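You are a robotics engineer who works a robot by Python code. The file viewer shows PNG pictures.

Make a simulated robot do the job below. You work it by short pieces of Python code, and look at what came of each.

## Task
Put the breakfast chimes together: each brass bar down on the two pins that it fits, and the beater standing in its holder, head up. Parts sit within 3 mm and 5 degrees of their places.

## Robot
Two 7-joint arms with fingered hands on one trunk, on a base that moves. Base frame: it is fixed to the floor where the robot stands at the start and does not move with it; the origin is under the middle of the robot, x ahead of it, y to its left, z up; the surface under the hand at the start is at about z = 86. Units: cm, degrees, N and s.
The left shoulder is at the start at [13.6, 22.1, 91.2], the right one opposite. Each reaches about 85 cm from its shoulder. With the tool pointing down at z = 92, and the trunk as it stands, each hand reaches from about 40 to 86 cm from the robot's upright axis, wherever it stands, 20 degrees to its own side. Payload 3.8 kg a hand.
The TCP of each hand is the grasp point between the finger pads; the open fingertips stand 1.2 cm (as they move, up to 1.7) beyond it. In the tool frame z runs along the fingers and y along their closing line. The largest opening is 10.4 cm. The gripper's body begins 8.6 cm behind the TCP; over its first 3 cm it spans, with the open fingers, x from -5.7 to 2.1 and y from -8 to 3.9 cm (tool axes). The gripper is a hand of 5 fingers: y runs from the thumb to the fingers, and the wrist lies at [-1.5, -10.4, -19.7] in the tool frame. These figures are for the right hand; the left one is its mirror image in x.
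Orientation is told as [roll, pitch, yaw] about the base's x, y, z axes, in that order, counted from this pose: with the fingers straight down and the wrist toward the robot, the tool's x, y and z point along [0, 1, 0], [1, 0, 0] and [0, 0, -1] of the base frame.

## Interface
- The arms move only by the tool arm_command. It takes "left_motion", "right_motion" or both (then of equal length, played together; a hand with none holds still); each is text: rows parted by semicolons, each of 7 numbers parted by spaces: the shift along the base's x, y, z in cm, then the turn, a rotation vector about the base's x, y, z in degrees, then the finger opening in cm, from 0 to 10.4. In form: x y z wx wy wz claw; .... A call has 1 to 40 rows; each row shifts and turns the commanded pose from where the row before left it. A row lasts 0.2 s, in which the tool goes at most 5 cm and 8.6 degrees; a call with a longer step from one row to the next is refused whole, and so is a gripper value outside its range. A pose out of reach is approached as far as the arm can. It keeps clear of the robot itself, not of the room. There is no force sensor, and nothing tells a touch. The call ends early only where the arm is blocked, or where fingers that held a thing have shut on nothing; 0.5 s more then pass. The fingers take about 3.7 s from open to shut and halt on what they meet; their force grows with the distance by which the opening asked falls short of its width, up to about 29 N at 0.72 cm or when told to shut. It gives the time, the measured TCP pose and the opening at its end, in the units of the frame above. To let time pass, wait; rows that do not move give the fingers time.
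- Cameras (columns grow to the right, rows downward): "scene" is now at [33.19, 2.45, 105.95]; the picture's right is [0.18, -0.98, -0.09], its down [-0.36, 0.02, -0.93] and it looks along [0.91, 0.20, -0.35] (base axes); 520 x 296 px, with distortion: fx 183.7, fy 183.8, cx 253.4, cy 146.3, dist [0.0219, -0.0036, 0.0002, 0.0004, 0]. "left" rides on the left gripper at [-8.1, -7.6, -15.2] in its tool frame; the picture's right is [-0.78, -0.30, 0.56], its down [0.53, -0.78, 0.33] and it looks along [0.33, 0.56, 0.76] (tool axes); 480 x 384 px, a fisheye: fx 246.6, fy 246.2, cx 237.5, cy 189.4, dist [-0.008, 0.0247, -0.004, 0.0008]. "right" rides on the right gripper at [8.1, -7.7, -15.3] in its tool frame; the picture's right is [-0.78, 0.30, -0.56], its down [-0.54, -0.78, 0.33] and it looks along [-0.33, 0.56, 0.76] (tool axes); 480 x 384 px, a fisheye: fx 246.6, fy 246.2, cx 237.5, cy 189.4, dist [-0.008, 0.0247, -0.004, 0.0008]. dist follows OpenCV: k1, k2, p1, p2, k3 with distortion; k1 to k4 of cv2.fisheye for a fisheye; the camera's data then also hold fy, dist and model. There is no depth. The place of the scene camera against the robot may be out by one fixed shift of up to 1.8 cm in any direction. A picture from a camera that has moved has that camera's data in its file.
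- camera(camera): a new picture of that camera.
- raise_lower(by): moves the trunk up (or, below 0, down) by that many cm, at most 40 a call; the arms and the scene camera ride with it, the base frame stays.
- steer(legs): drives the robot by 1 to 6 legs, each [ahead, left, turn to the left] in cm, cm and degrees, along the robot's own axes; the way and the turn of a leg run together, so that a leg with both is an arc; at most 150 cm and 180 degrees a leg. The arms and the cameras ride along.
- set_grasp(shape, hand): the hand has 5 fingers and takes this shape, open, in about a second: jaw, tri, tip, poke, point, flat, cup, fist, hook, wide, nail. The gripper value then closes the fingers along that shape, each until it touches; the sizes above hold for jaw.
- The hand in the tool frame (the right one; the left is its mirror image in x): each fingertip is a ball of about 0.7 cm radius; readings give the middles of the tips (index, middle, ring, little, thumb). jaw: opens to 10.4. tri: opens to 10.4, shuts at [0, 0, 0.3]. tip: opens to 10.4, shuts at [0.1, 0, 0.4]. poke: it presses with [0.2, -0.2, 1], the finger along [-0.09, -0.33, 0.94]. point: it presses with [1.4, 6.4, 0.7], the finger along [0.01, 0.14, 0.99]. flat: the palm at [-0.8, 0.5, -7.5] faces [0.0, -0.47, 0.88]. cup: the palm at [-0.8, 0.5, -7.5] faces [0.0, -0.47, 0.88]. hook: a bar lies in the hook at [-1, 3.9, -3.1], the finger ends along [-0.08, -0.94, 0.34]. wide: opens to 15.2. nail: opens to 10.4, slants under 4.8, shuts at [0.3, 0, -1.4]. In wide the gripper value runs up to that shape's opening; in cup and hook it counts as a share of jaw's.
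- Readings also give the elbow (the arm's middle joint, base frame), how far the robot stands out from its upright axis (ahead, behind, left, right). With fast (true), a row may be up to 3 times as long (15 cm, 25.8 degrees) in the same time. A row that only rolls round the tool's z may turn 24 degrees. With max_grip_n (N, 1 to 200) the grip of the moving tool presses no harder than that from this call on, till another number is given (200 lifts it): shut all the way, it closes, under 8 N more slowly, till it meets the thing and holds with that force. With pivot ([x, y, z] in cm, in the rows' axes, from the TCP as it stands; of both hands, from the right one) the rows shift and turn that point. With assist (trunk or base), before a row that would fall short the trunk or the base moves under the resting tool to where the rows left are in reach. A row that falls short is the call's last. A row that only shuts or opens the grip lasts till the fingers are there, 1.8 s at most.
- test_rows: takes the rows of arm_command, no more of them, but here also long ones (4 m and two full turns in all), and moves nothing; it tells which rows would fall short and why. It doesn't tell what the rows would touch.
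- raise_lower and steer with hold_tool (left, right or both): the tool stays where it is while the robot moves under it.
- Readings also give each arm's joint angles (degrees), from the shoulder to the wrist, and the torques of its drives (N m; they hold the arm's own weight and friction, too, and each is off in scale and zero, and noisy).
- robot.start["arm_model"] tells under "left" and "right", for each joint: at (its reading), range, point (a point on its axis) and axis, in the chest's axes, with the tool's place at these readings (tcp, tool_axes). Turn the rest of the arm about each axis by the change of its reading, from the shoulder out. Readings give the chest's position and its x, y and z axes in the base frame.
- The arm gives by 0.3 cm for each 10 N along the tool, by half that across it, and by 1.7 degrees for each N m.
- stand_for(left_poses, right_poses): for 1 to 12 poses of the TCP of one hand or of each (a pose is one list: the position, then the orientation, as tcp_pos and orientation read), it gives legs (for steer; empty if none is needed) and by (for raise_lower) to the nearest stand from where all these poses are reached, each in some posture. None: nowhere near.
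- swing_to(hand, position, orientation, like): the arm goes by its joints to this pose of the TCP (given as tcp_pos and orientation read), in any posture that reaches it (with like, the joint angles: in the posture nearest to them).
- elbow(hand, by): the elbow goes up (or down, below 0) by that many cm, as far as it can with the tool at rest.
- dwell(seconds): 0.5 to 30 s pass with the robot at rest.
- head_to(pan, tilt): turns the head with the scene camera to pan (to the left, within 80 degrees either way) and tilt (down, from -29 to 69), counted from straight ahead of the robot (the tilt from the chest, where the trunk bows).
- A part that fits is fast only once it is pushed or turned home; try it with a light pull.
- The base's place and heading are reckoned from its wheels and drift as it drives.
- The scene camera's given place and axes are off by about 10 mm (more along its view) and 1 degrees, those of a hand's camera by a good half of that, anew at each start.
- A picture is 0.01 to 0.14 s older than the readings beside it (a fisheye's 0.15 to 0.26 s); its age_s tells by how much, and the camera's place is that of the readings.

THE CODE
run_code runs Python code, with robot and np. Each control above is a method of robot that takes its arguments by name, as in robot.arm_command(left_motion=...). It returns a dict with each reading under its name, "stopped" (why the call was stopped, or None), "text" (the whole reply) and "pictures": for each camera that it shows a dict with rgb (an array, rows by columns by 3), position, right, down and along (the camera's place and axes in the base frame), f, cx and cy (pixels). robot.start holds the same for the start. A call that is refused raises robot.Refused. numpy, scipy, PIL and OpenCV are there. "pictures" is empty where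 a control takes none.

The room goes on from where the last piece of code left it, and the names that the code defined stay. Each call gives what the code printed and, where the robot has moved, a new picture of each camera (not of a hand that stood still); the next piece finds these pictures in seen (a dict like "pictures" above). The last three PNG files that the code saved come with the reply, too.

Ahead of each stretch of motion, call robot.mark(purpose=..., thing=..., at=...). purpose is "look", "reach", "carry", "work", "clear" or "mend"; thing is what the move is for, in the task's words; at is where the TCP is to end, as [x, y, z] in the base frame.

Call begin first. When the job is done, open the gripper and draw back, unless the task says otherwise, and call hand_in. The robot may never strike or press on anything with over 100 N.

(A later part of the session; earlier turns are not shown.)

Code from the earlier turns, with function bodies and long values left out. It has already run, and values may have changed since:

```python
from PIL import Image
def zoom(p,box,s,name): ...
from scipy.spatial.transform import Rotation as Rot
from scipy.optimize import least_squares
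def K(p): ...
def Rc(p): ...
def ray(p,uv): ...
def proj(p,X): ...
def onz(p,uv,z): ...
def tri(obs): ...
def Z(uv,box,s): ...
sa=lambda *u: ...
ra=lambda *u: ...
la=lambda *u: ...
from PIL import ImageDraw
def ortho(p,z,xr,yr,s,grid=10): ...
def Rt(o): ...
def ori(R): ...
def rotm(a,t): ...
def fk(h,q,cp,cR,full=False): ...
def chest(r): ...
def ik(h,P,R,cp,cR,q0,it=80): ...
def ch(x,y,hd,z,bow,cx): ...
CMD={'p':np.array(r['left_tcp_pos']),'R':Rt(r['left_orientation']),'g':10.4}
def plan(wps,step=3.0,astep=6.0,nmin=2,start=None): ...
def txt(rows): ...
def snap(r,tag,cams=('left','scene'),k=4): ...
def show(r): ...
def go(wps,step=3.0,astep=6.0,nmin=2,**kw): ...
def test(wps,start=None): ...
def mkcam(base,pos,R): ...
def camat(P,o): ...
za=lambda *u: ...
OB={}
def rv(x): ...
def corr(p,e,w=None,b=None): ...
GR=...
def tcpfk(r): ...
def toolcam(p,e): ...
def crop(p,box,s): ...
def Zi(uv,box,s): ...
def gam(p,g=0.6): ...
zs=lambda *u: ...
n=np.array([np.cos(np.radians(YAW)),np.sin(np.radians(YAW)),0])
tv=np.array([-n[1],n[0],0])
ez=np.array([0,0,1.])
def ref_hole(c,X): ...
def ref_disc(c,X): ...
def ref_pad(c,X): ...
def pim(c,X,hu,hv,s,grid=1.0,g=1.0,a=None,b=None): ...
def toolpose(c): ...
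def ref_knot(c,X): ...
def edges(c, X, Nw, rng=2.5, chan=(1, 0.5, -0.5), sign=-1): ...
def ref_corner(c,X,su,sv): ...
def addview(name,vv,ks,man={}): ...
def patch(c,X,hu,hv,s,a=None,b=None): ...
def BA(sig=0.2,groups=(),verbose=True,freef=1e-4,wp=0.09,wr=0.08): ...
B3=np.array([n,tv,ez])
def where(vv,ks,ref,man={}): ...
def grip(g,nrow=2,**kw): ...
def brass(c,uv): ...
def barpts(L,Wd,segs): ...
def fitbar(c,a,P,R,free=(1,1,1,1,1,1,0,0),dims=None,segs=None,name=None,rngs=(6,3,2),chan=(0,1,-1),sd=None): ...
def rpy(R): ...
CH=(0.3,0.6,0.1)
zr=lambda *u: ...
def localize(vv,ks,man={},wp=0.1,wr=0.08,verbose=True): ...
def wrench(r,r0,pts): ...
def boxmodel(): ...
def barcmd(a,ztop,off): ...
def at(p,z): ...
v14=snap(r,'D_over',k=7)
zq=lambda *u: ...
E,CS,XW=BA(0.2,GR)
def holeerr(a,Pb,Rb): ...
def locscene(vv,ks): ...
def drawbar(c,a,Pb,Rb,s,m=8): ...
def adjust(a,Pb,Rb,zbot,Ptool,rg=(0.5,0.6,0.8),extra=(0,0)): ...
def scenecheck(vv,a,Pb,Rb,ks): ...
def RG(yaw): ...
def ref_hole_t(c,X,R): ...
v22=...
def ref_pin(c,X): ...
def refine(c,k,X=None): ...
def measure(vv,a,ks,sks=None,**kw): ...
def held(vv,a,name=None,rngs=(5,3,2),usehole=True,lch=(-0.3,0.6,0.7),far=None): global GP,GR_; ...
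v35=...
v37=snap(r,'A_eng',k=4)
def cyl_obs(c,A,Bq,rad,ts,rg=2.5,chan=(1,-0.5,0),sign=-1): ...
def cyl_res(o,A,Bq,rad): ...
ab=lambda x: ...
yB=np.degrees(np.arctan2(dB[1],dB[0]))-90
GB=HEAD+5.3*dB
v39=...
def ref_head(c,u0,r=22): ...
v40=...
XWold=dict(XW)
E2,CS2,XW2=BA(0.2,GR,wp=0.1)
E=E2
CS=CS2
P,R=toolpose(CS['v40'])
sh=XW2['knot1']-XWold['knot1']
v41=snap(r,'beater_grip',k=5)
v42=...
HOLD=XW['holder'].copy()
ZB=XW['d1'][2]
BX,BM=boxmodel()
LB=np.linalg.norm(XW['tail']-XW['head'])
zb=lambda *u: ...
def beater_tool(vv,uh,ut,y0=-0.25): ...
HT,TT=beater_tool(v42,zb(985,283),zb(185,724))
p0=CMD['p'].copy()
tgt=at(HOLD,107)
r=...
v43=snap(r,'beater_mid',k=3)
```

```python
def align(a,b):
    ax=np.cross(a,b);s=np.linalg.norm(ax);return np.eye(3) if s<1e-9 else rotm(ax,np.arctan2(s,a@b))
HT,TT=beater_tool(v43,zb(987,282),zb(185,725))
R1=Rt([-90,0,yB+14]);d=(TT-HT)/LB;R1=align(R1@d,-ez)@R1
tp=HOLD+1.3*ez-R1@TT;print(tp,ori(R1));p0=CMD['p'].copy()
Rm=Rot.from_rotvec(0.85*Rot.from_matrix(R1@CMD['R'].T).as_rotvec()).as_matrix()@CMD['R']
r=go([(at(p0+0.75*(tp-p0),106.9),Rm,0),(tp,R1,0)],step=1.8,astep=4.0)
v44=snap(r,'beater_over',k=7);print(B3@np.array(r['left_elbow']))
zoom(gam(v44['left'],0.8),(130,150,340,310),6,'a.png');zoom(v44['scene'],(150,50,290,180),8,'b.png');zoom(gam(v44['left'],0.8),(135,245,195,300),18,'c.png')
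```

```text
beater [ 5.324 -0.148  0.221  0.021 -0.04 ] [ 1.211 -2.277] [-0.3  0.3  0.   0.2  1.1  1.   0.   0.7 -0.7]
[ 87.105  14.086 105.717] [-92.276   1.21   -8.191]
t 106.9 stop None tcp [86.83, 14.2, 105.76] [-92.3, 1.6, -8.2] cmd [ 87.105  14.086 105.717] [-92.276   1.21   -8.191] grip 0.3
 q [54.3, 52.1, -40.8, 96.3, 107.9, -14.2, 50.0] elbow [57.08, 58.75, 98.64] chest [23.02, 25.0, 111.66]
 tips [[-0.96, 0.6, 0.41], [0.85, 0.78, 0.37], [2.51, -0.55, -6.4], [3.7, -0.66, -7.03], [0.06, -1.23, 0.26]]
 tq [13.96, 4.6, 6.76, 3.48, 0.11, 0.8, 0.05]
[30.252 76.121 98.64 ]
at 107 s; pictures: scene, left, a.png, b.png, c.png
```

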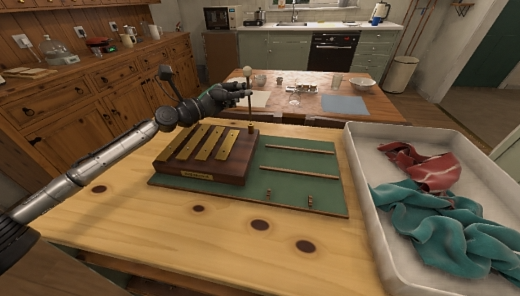

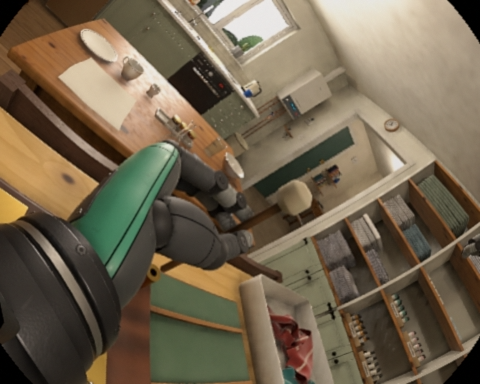

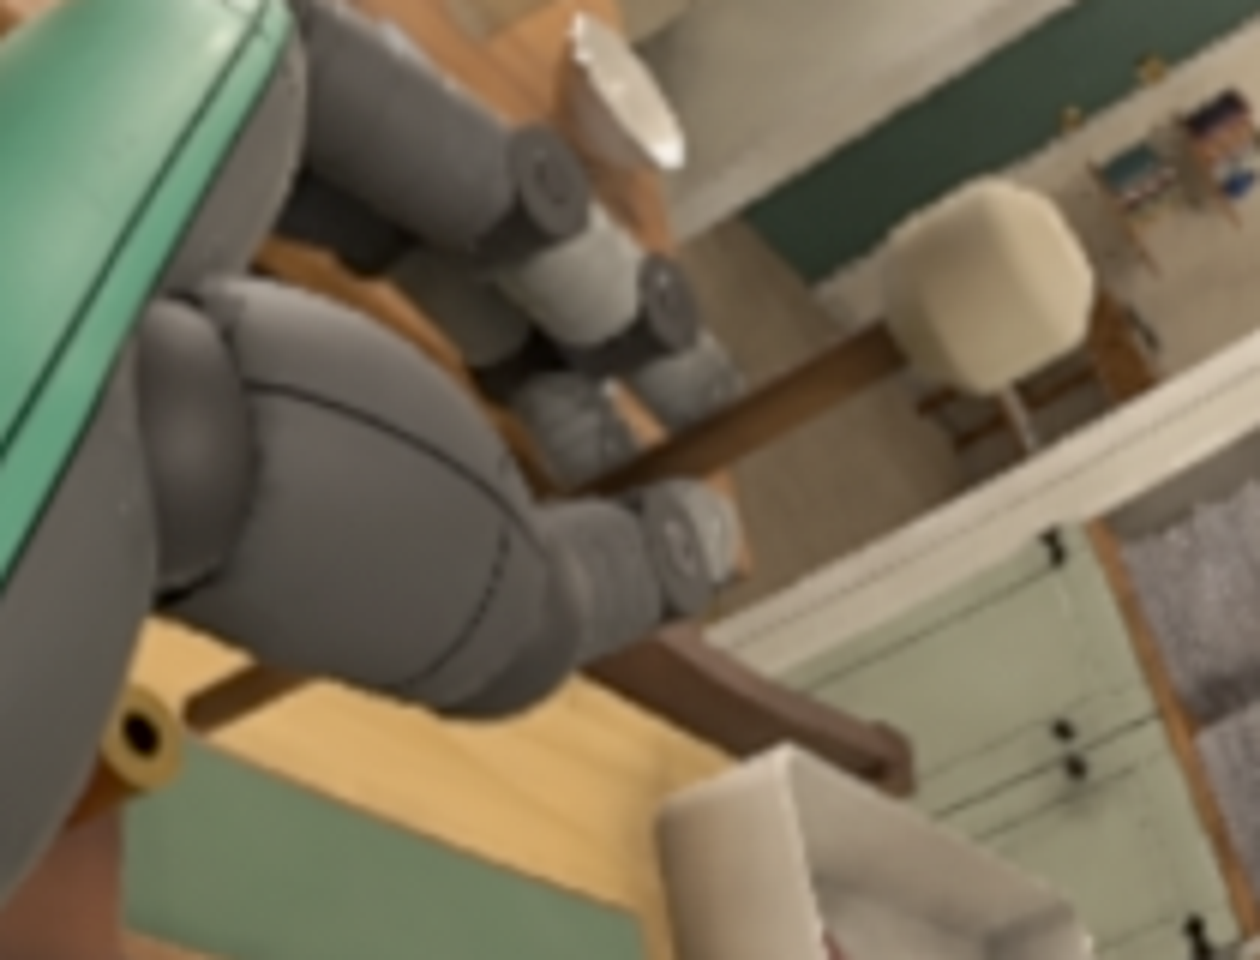

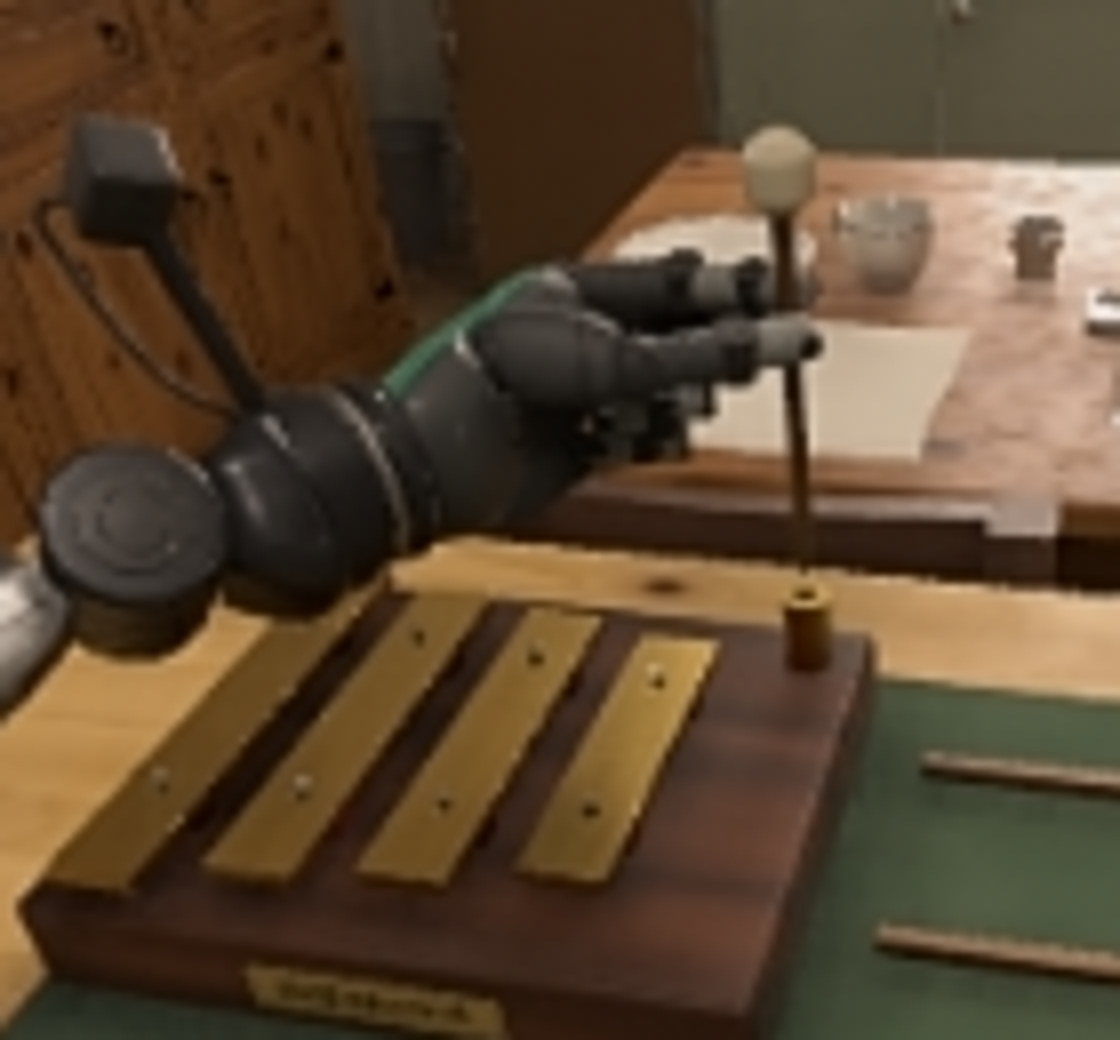

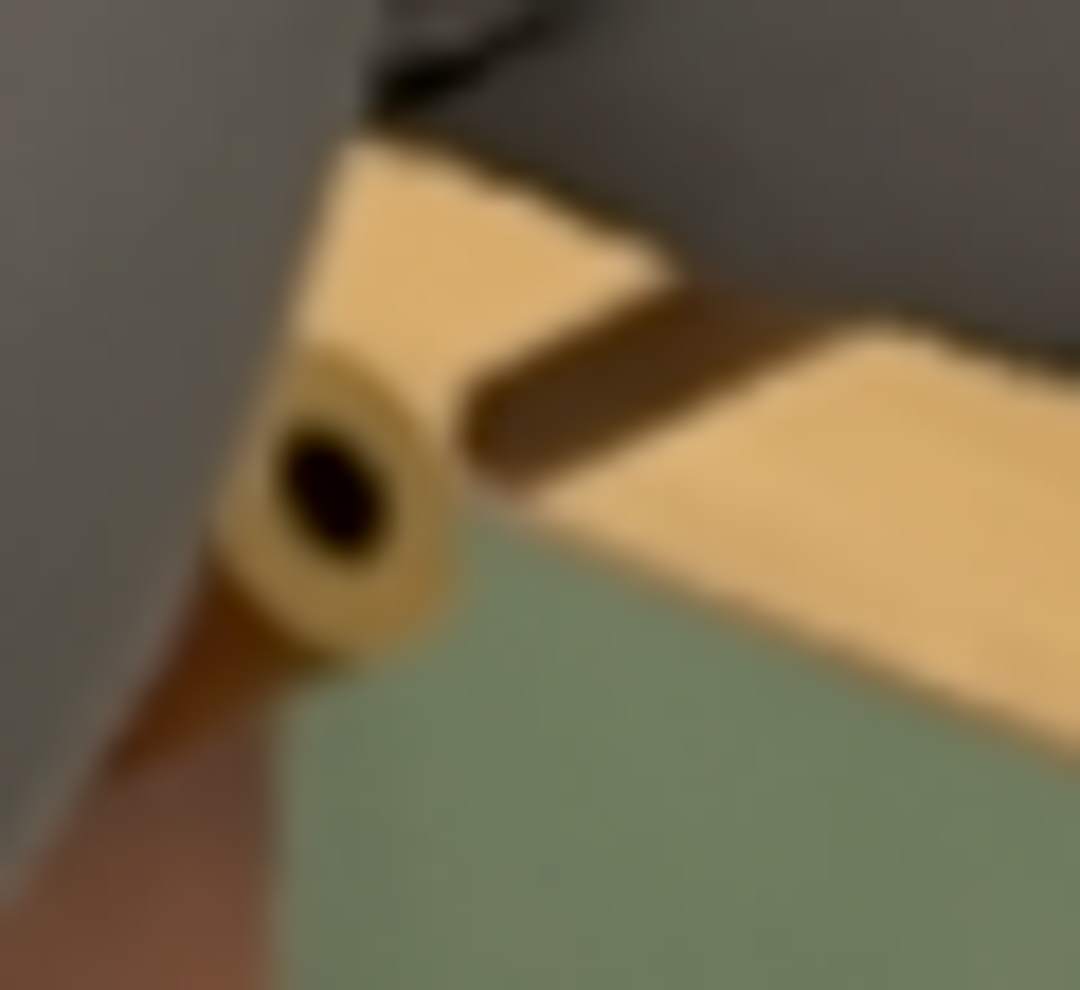

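```python
def shift_to(c,X,u):
    d=ray(c,u);v=X-c['position'];return mkcam(c,c['position']+(v-d*(v@d)),Rc(c))
def rowcent(c,rows,x0f,hw=4,ch=(0.3,0.6,0.1)):
    g=c['rgb'].astype(float)@np.array(ch);o=[]
    for y in rows:
        x0=int(round(x0f(y)));xs=np.arange(x0-hw,x0+hw+1);p=g[y,xs];bg=np.interp(xs,[xs[0]+.5,xs[-1]-.5],[p[:2].mean(),p[-2:].mean()]);w=np.clip(bg-p-0.1*(bg-p).max(),0,None);o.append([(w*xs).sum()/w.sum(),y])
    return np.array(o)
def beater_world(vv,uh,hole0,rows,shead,tailpts=None):
    c=corr(vv['left'],E[0]);uhole=ref_hole(c,onz(c,hole0,HOLD[2]));print('hole',uhole,'pred',proj(c,HOLD));c=shift_to(c,HOLD,uhole)
    P,R=toolpose(c);H0,T0=P+R@HT,P+R@TT
    cs=locscene(vv,['knot0','knot1','knot2']);cs=shift_to(cs,HOLD,SH)
    sp=rowcent(cs,rows,lambda y:np.interp(y,*proj(cs,np.array([H0,T0]))[:,::-1].T))
    os_=cyl_obs(c,H0,T0,0.4,np.linspace(LB-1.9,LB-0.6,6),2.5,CH,1)
    ut=TAILPX
    def m(x):
        T=T0+x[:3];d=(H0-T0)/LB+x[3]*n+x[4]*tv;return T+LB*d/np.linalg.norm(d),T
    def f(x):
        H,T=m(x);return np.r_[np.concatenate([cyl_res(o,H,T,x[5]) for o in os_])/0.3,cyl_res((cs,sp,1),H,T,0)/0.35,(proj(c,H)-uh)/0.5,(proj(cs,H)-shead)/0.5,(proj(c,T)-ut)/0.7]
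    s=least_squares(f,[0,0,0,0,0,0.4],loss='soft_l1');H,T=m(s.x);print(s.fun.round(1),s.x[5])
    print('model tail',B3@(T0-HOLD),'stereo tail',B3@(T-HOLD),'head',B3@(H-HOLD),'sd',np.sqrt(np.diag(np.linalg.inv(s.jac.T@s.jac)))[:3]);return P,R,H,T
cs=locscene(v44,['knot0','knot1','knot2']);print('scene pred',proj(cs,HOLD),proj(cs,HOLD-2*ez))
for vv in(v44,v37,v35,v22,v14):
    q=locscene(vv,['knot0','knot1','knot2']);print(ref_hole(q,HOLD),proj(q,HOLD))
W=Image.new('RGB',(1400,1000))
for i,vv in enumerate((v44,v37)):
    box=(240,108,262,139);im=crop(vv['scene'],box,31);d=ImageDraw.Draw(im);a=np.linspace(0,6.3,24)
    for z in(0,-3.1):
        for q in Zi(proj(cs,HOLD+np.c_[np.cos(a),np.sin(a),0*a+z]),box,31): d.ellipse([q[0]-2,q[1]-2,q[0]+2,q[1]+2],fill=(0,255,255))
    for q in Zi(proj(cs,HOLD+np.arange(0,6,.5)[:,None]*ez),box,31): d.ellipse([q[0]-2,q[1]-2,q[0]+2,q[1]+2],fill=(0,255,0))
    W.paste(im,(700*i,0))
W.save('a.png')
SH=proj(cs,HOLD);TAILPX=Z((481,452),(135,245),18)
P,R,H,T=beater_world(v44,zb(987,285),Z((334,497),(135,245),18),list(range(97,110))+[118,119,120],Z((779,168),(150,50),8))
```

```text
scene w [ 0.052  0.024  0.015  0.022 -0.044  0.007] {'knot0': (-0.0, -0.1), 'knot1': (0.0, 0.1), 'knot2': (-0.0, -0.0)}
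scene pred [250.29  123.813] [250.515 129.132]
scene w [ 0.052  0.024  0.015  0.022 -0.044  0.007] {'knot0': (-0.0, -0.1), 'knot1': (0.0, 0.1), 'knot2': (-0.0, -0.0)}
[249.846 125.223] [250.29  123.813]
scene w [ 0.054  0.028  0.016  0.023 -0.044  0.014] {'knot0': (-0.0, -0.0), 'knot1': (0.0, 0.0), 'knot2': (-0.0, -0.0)}
[249.89  125.171] [250.32  123.498]
scene w [ 0.054  0.023  0.015  0.02  -0.044  0.012] {'knot0': (-0.0, -0.0), 'knot1': (0.0, 0.0), 'knot2': (-0.0, -0.0)}
[249.894 125.179] [250.31 123.48]
scene w [ 0.054  0.021  0.019  0.019 -0.046  0.011] {'knot0': (-0.0, -0.0), 'knot1': (0.0, 0.0), 'knot2': (-0.0, -0.0)}
[249.973 125.13 ] [250.311 123.429]
scene w [ 0.053  0.025  0.017  0.022 -0.045  0.008] {'knot0': (-0.0, -0.1), 'knot1': (0.0, 0.1), 'knot2': (-0.0, -0.0)}
[249.919 124.903] [250.285 123.453]
hole [153.027 271.95 ] pred [152.183 271.455]
scene w [ 0.052  0.024  0.015  0.022 -0.044  0.007] {'knot0': (-0.0, -0.1), 'knot1': (0.0, 0.1), 'knot2': (-0.0, -0.0)}
[-1.1  0.2  0.   0.2  0.2  0.2 -0.1  0.2  0.1  0.1 -0.  -0.4 -0.1 -0.1 -0.1 -0.   0.   0.   0.1  0.3  0.2  0.2  0.2  0.1  0.  -0.1 -4.8 -0.1  0.3 -0.1  0.2
  0.4 -0.7 -0. ] 0.3552388389512814
model tail [-0.257 -0.025  1.193] stereo tail [-0.173 -0.032  1.234] head [-0.405  0.161 16.15 ] sd [0.02  0.054 0.039]
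at 107 s; pictures: a.png
```

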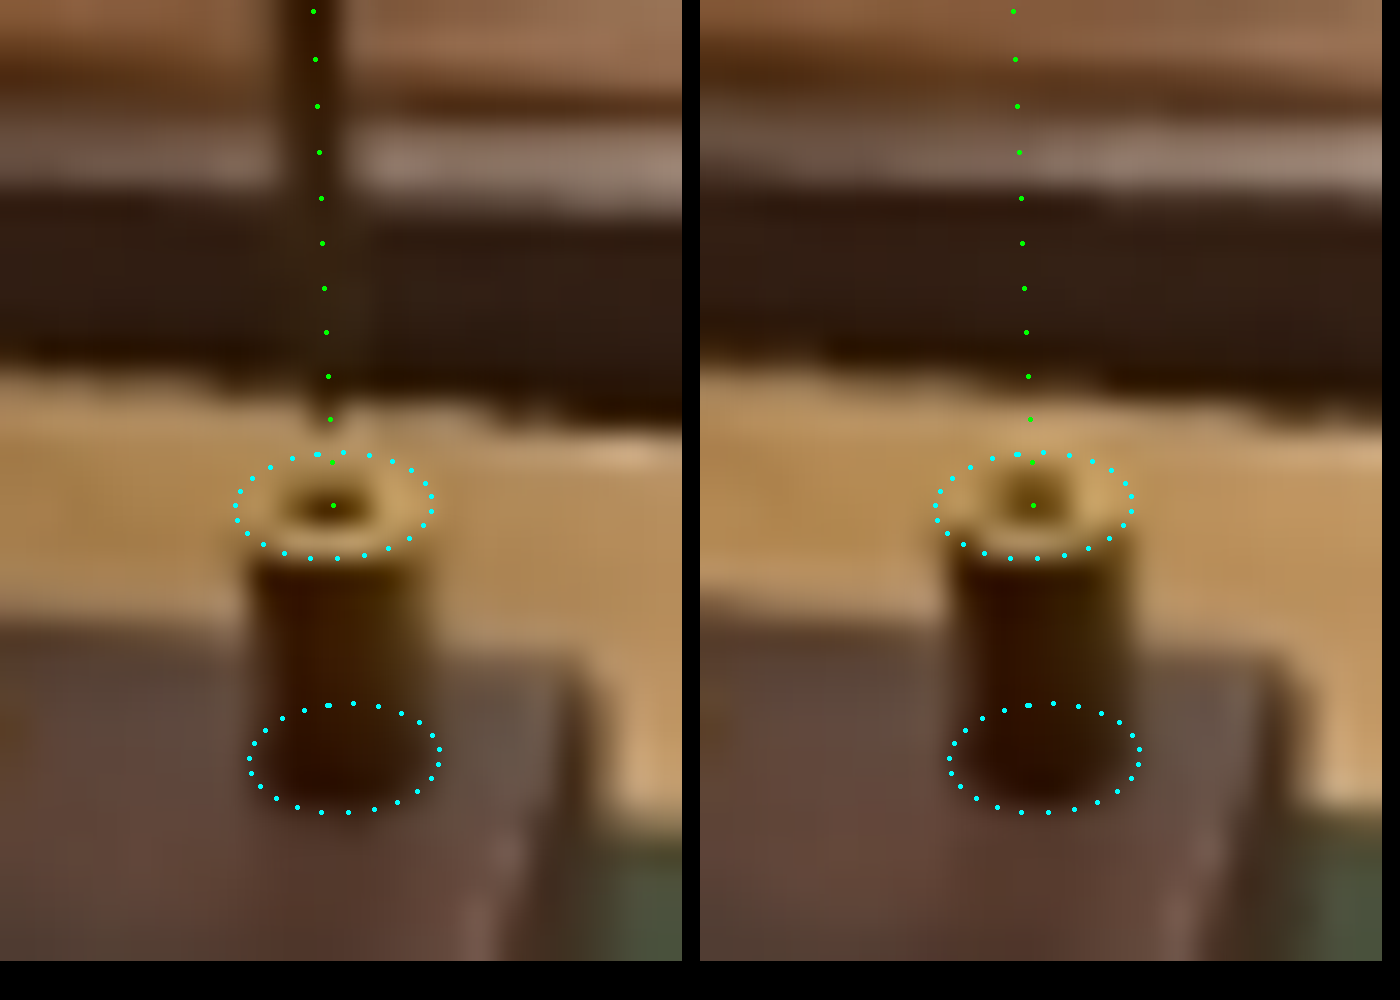

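```python
def badjust(P,H,T,zt,g=0.7,extra=(0,0)):
    dR=Rot.from_rotvec(g*Rot.from_matrix(align((H-T)/np.linalg.norm(H-T),ez)).as_rotvec()).as_matrix()
    newP=HOLD+zt*ez+extra[0]*n+extra[1]*tv+dR@(P-T);print(B3@(newP-P));return CMD['p']+newP-P,dR@CMD['R']
HT,TT=R.T@(H-P),R.T@(T-P)
tp,tR=badjust(P,H,T,0.35,0.7,(0.02,0.02))
r=go([(tp,tR,0)],step=0.35);v45=snap(r,'beater_over2',k=7)
zoom(gam(v45['left'],0.8),(130,150,340,310),6,'a.png');zoom(v45['scene'],(150,50,290,180),8,'b.png');zoom(gam(v45['left'],0.8),(135,245,195,300),18,'c.png')
```

```text
[ 0.297 -0.035 -0.883]
t 107.9 stop None tcp [87.3, 13.95, 104.83] [-91.8, 1.5, -8.1] cmd [ 87.366  13.941 104.834] [-91.618   1.689  -8.175] grip 0.3
 q [53.5, 50.8, -40.0, 94.9, 108.2, -15.0, 47.9] elbow [56.96, 58.33, 97.99] chest [23.01, 25.0, 111.66]
 tips [[-0.96, 0.6, 0.41], [0.85, 0.78, 0.37], [2.51, -0.55, -6.4], [3.7, -0.66, -7.03], [0.06, -1.23, 0.26]]
 tq [13.32, 4.55, 7.1, 3.6, 0.25, 0.71, -0.01]
at 108 s; pictures: scene, left, a.png, b.png, c.png
```

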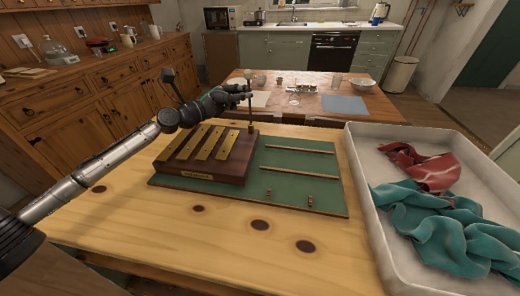

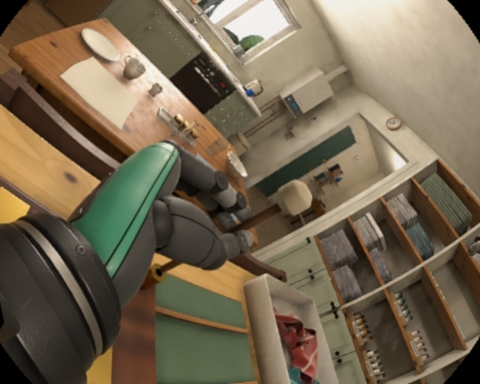

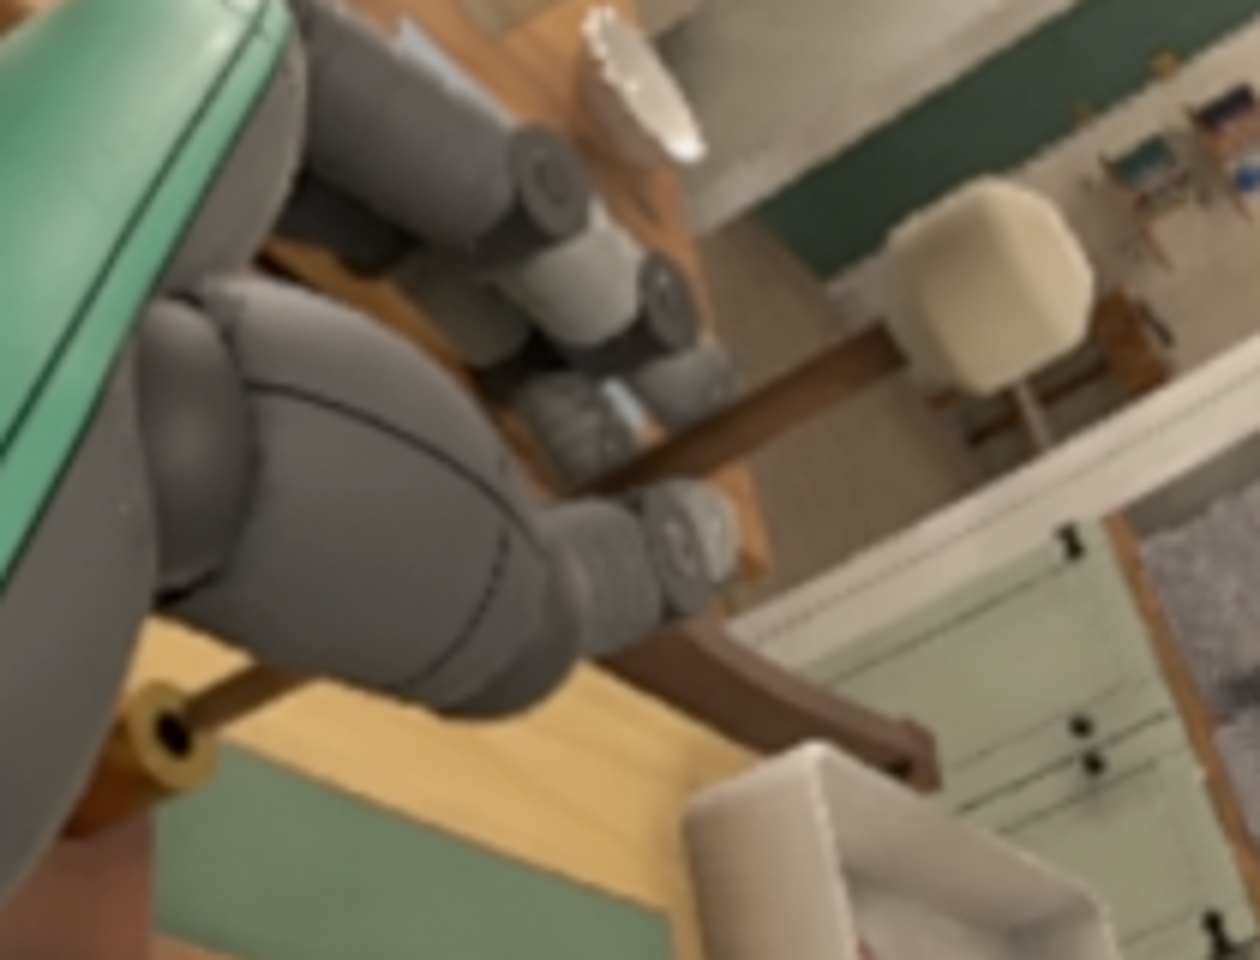

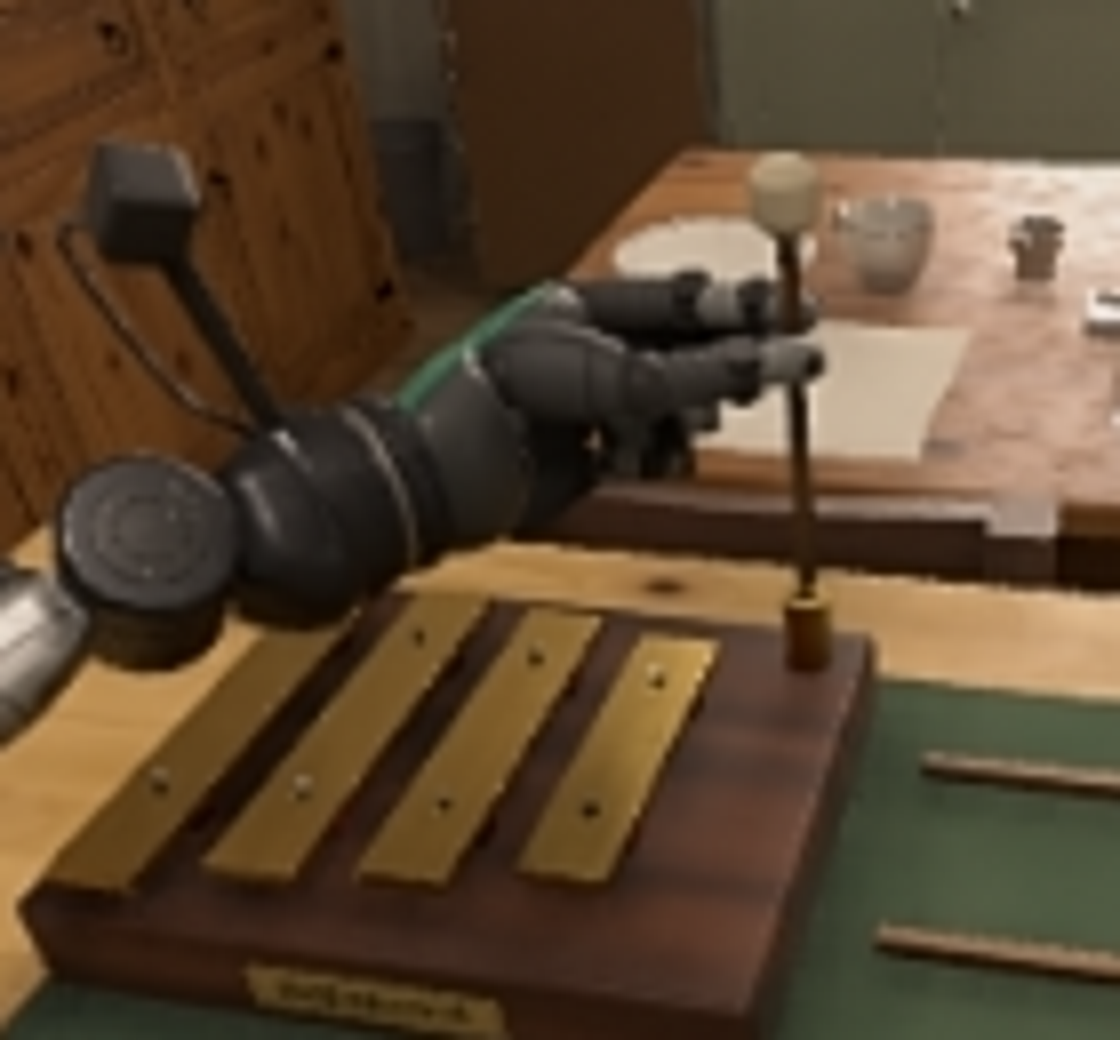

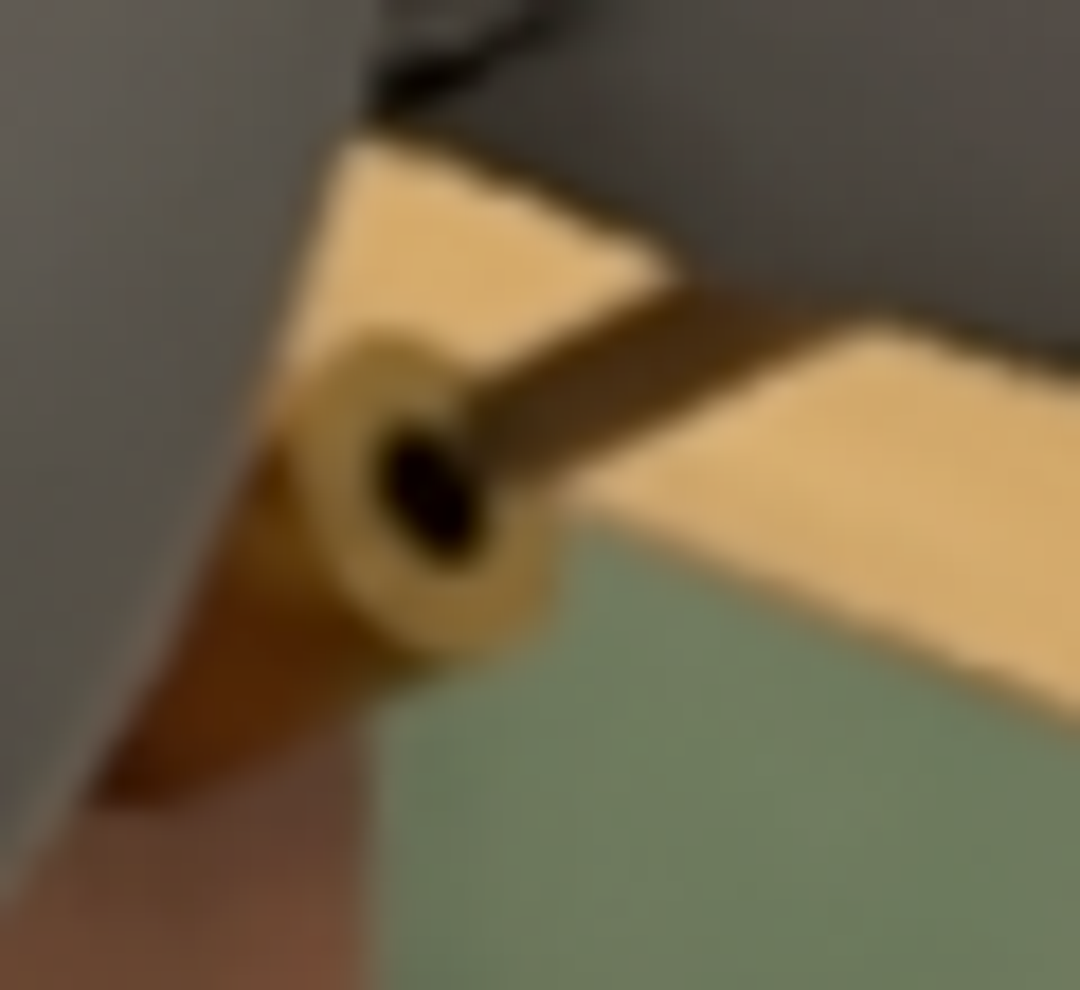

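```python
_rh=ref_hole
def bw(vv,uh,hole,rows,shead):
    global ref_hole
    ref_hole=lambda c,X:np.array(hole)
    try: return beater_world(vv,uh,hole,rows,shead)
    finally: ref_hole=_rh
SH=SH-[0.1,0]
P,R,H,T=bw(v45,zb(987,285),Z((432,495),(135,245),18),list(range(100,110))+[117,118,119],Z((785,193),(150,50),8))
e=B3@(T-HOLD)
if np.hypot(e[0],e[1])<0.2:
    tp=CMD['p']-0.75*(e[0]*n+e[1]*tv)
    r=go([(tp-0.15*ez,CMD['R'],0),(tp-1.3*ez,CMD['R'],0)],step=0.25);v46=snap(r,'beater_in1',k=4)
    zoom(gam(v46['left'],0.8),(130,150,340,310),6,'a.png');zoom(v46['scene'],(150,50,290,180),8,'b.png');zoom(gam(v46['left'],0.8),(135,245,195,300),18,'c.png')
```

```text
hole [158.528 272.028] pred [159.58 273.28]
scene w [ 0.052  0.026  0.016  0.024 -0.045  0.007] {'knot0': (-0.0, -0.1), 'knot1': (0.0, 0.1), 'knot2': (-0.0, -0.0)}
[-1.3 -0.1  0.1  0.2  0.3  0.3 -0.   0.2  0.2  0.1  0.  -0.5  0.2  0.2  0.2  0.1  0.1  0.1  0.   0.2  0.5  0.8 -2.2 -0.7 -1.9  0.3  0.   0.8 -0.2 -1.   0.2] 0.35163860647428213
model tail [0.092 0.063 0.434] stereo tail [0.084 0.07  0.41 ] head [-0.016 -0.01  15.328] sd [0.029 0.082 0.04 ]
t 109.6 stop None tcp [87.11, 13.86, 103.52] [-91.8, 1.5, -8.1] cmd [ 87.289  13.917 103.534] [-91.618   1.689  -8.175] grip 0.3
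 q [50.9, 49.5, -38.4, 94.6, 109.2, -15.1, 44.9] elbow [56.45, 58.03, 96.97] chest [23.01, 25.0, 111.66]
 tips [[-0.88, 0.79, 0.43], [0.76, 0.72, 0.4], [2.51, -0.55, -6.4], [3.7, -0.66, -7.03], [-0.06, -1.17, 0.28]]
 tq [13.21, 5.45, 6.8, 4.26, 0.2, 0.79, 0.0]
at 110 s; pictures: scene, left, a.png, b.png, c.png
```

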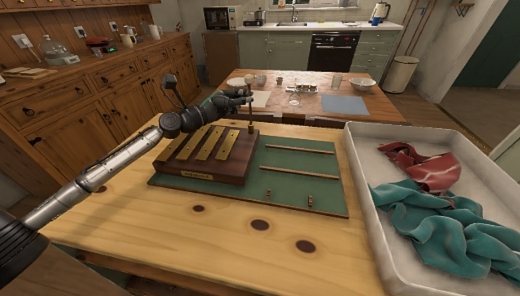

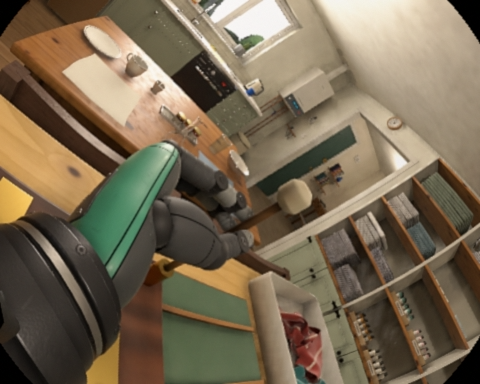

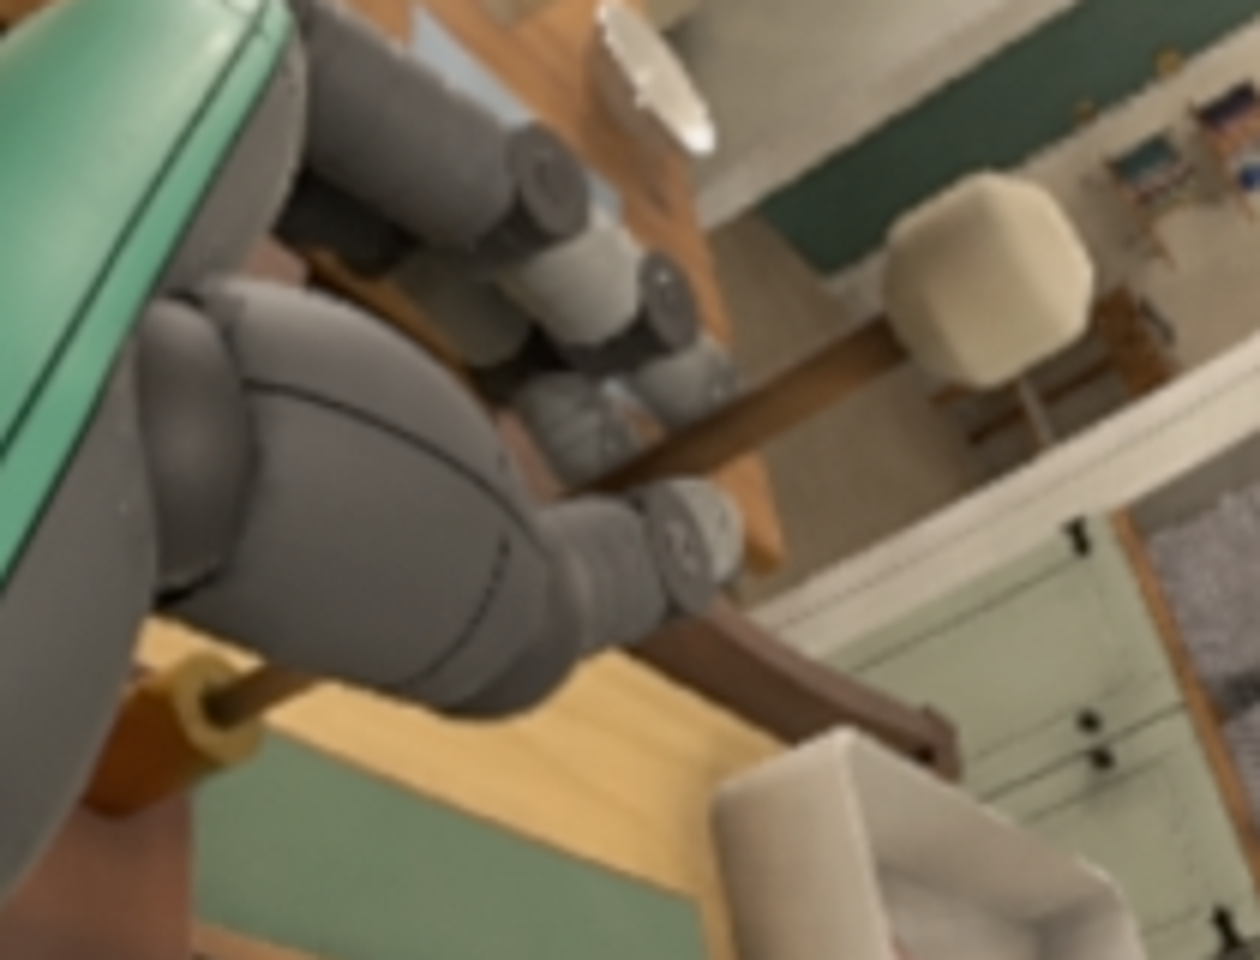

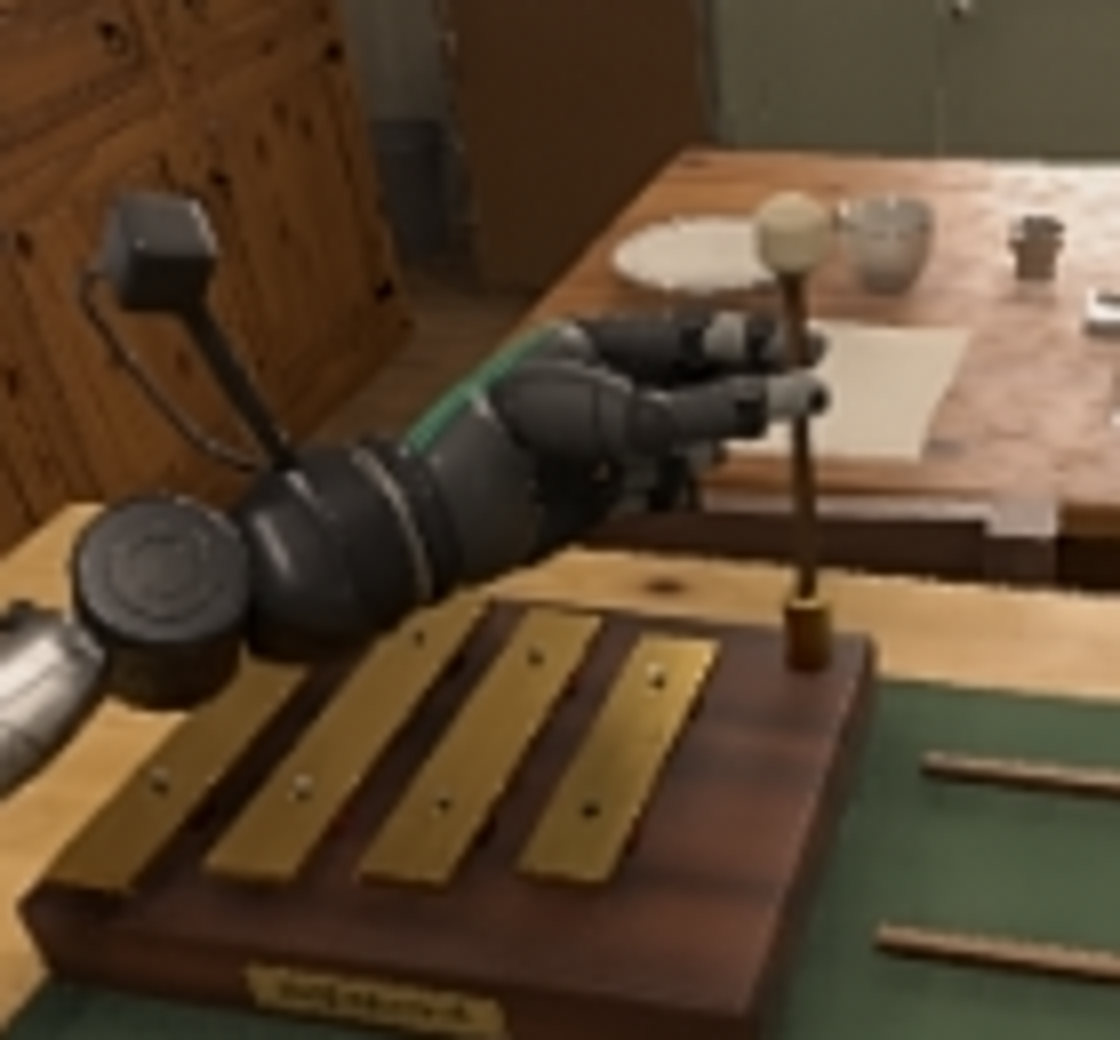

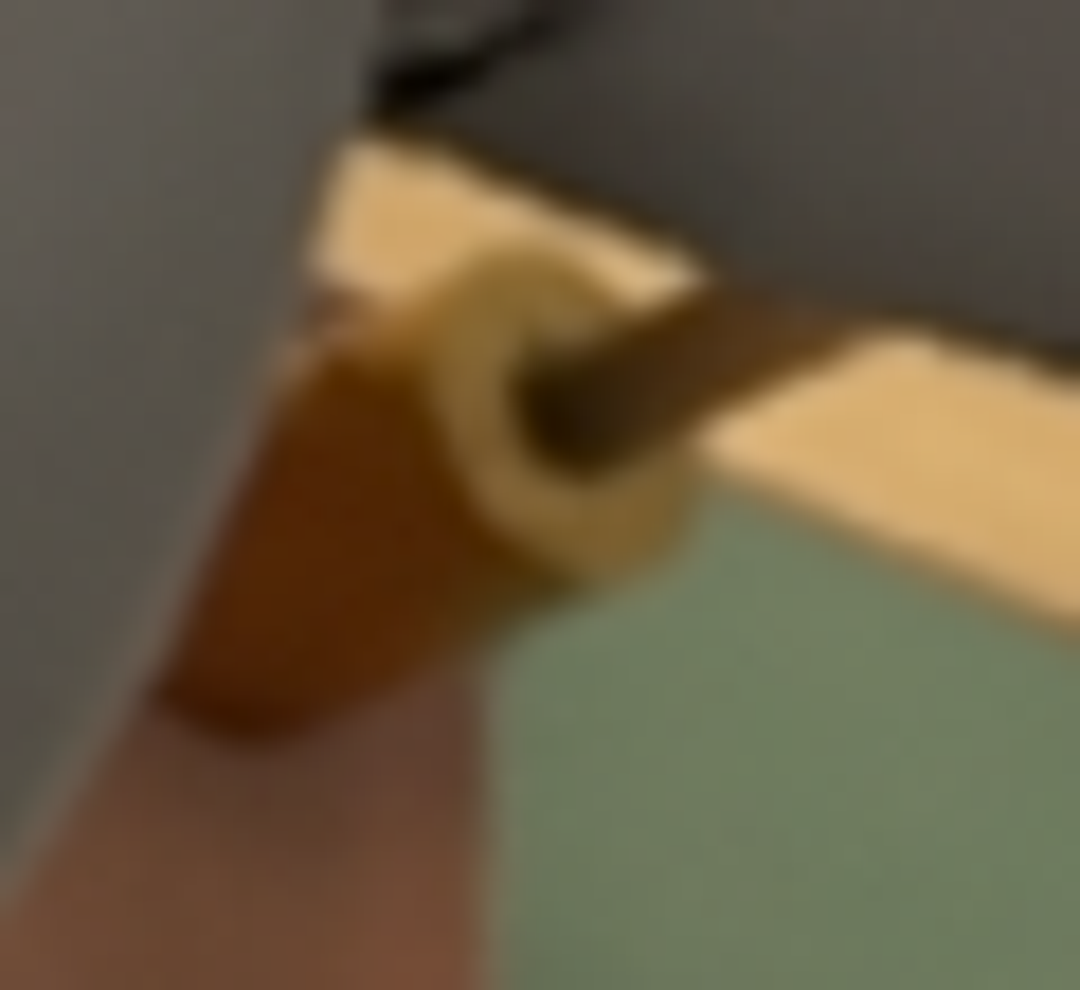

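```python
print('wrist',fk('left',r['left_joint angles'],*chest(r),True)[2][5],'holder height',HOLD[2]-ZB)
r=go([(CMD['p']+0.03*tv+0.03*n-2.1*ez,CMD['R'],0)],step=0.4);v47=snap(r,'beater_in2',k=4)
zoom(gam(v47['left'],0.8),(130,150,340,310),6,'a.png');zoom(v47['scene'],(150,50,290,180),8,'b.png')
```

```text
wrist [ 79.383  34.962 101.615] holder height 3.1086311325177576
t 111.5 stop None tcp [87.12, 13.95, 101.33] [-91.8, 1.5, -8.1] cmd [ 87.328  13.933 101.434] [-91.618   1.689  -8.175] grip 0.34
 q [48.2, 48.2, -37.3, 93.5, 114.0, -15.0, 37.6] elbow [56.12, 57.61, 95.81] chest [23.16, 24.87, 111.73]
 tips [[-0.88, 0.79, 0.43], [0.76, 0.72, 0.4], [2.51, -0.55, -6.4], [3.7, -0.66, -7.03], [-0.09, -1.09, 0.33]]
 tq [13.01, 4.57, 6.73, 4.14, 0.28, 0.47, -0.02]
at 111 s; pictures: scene, left, a.png, b.png
```

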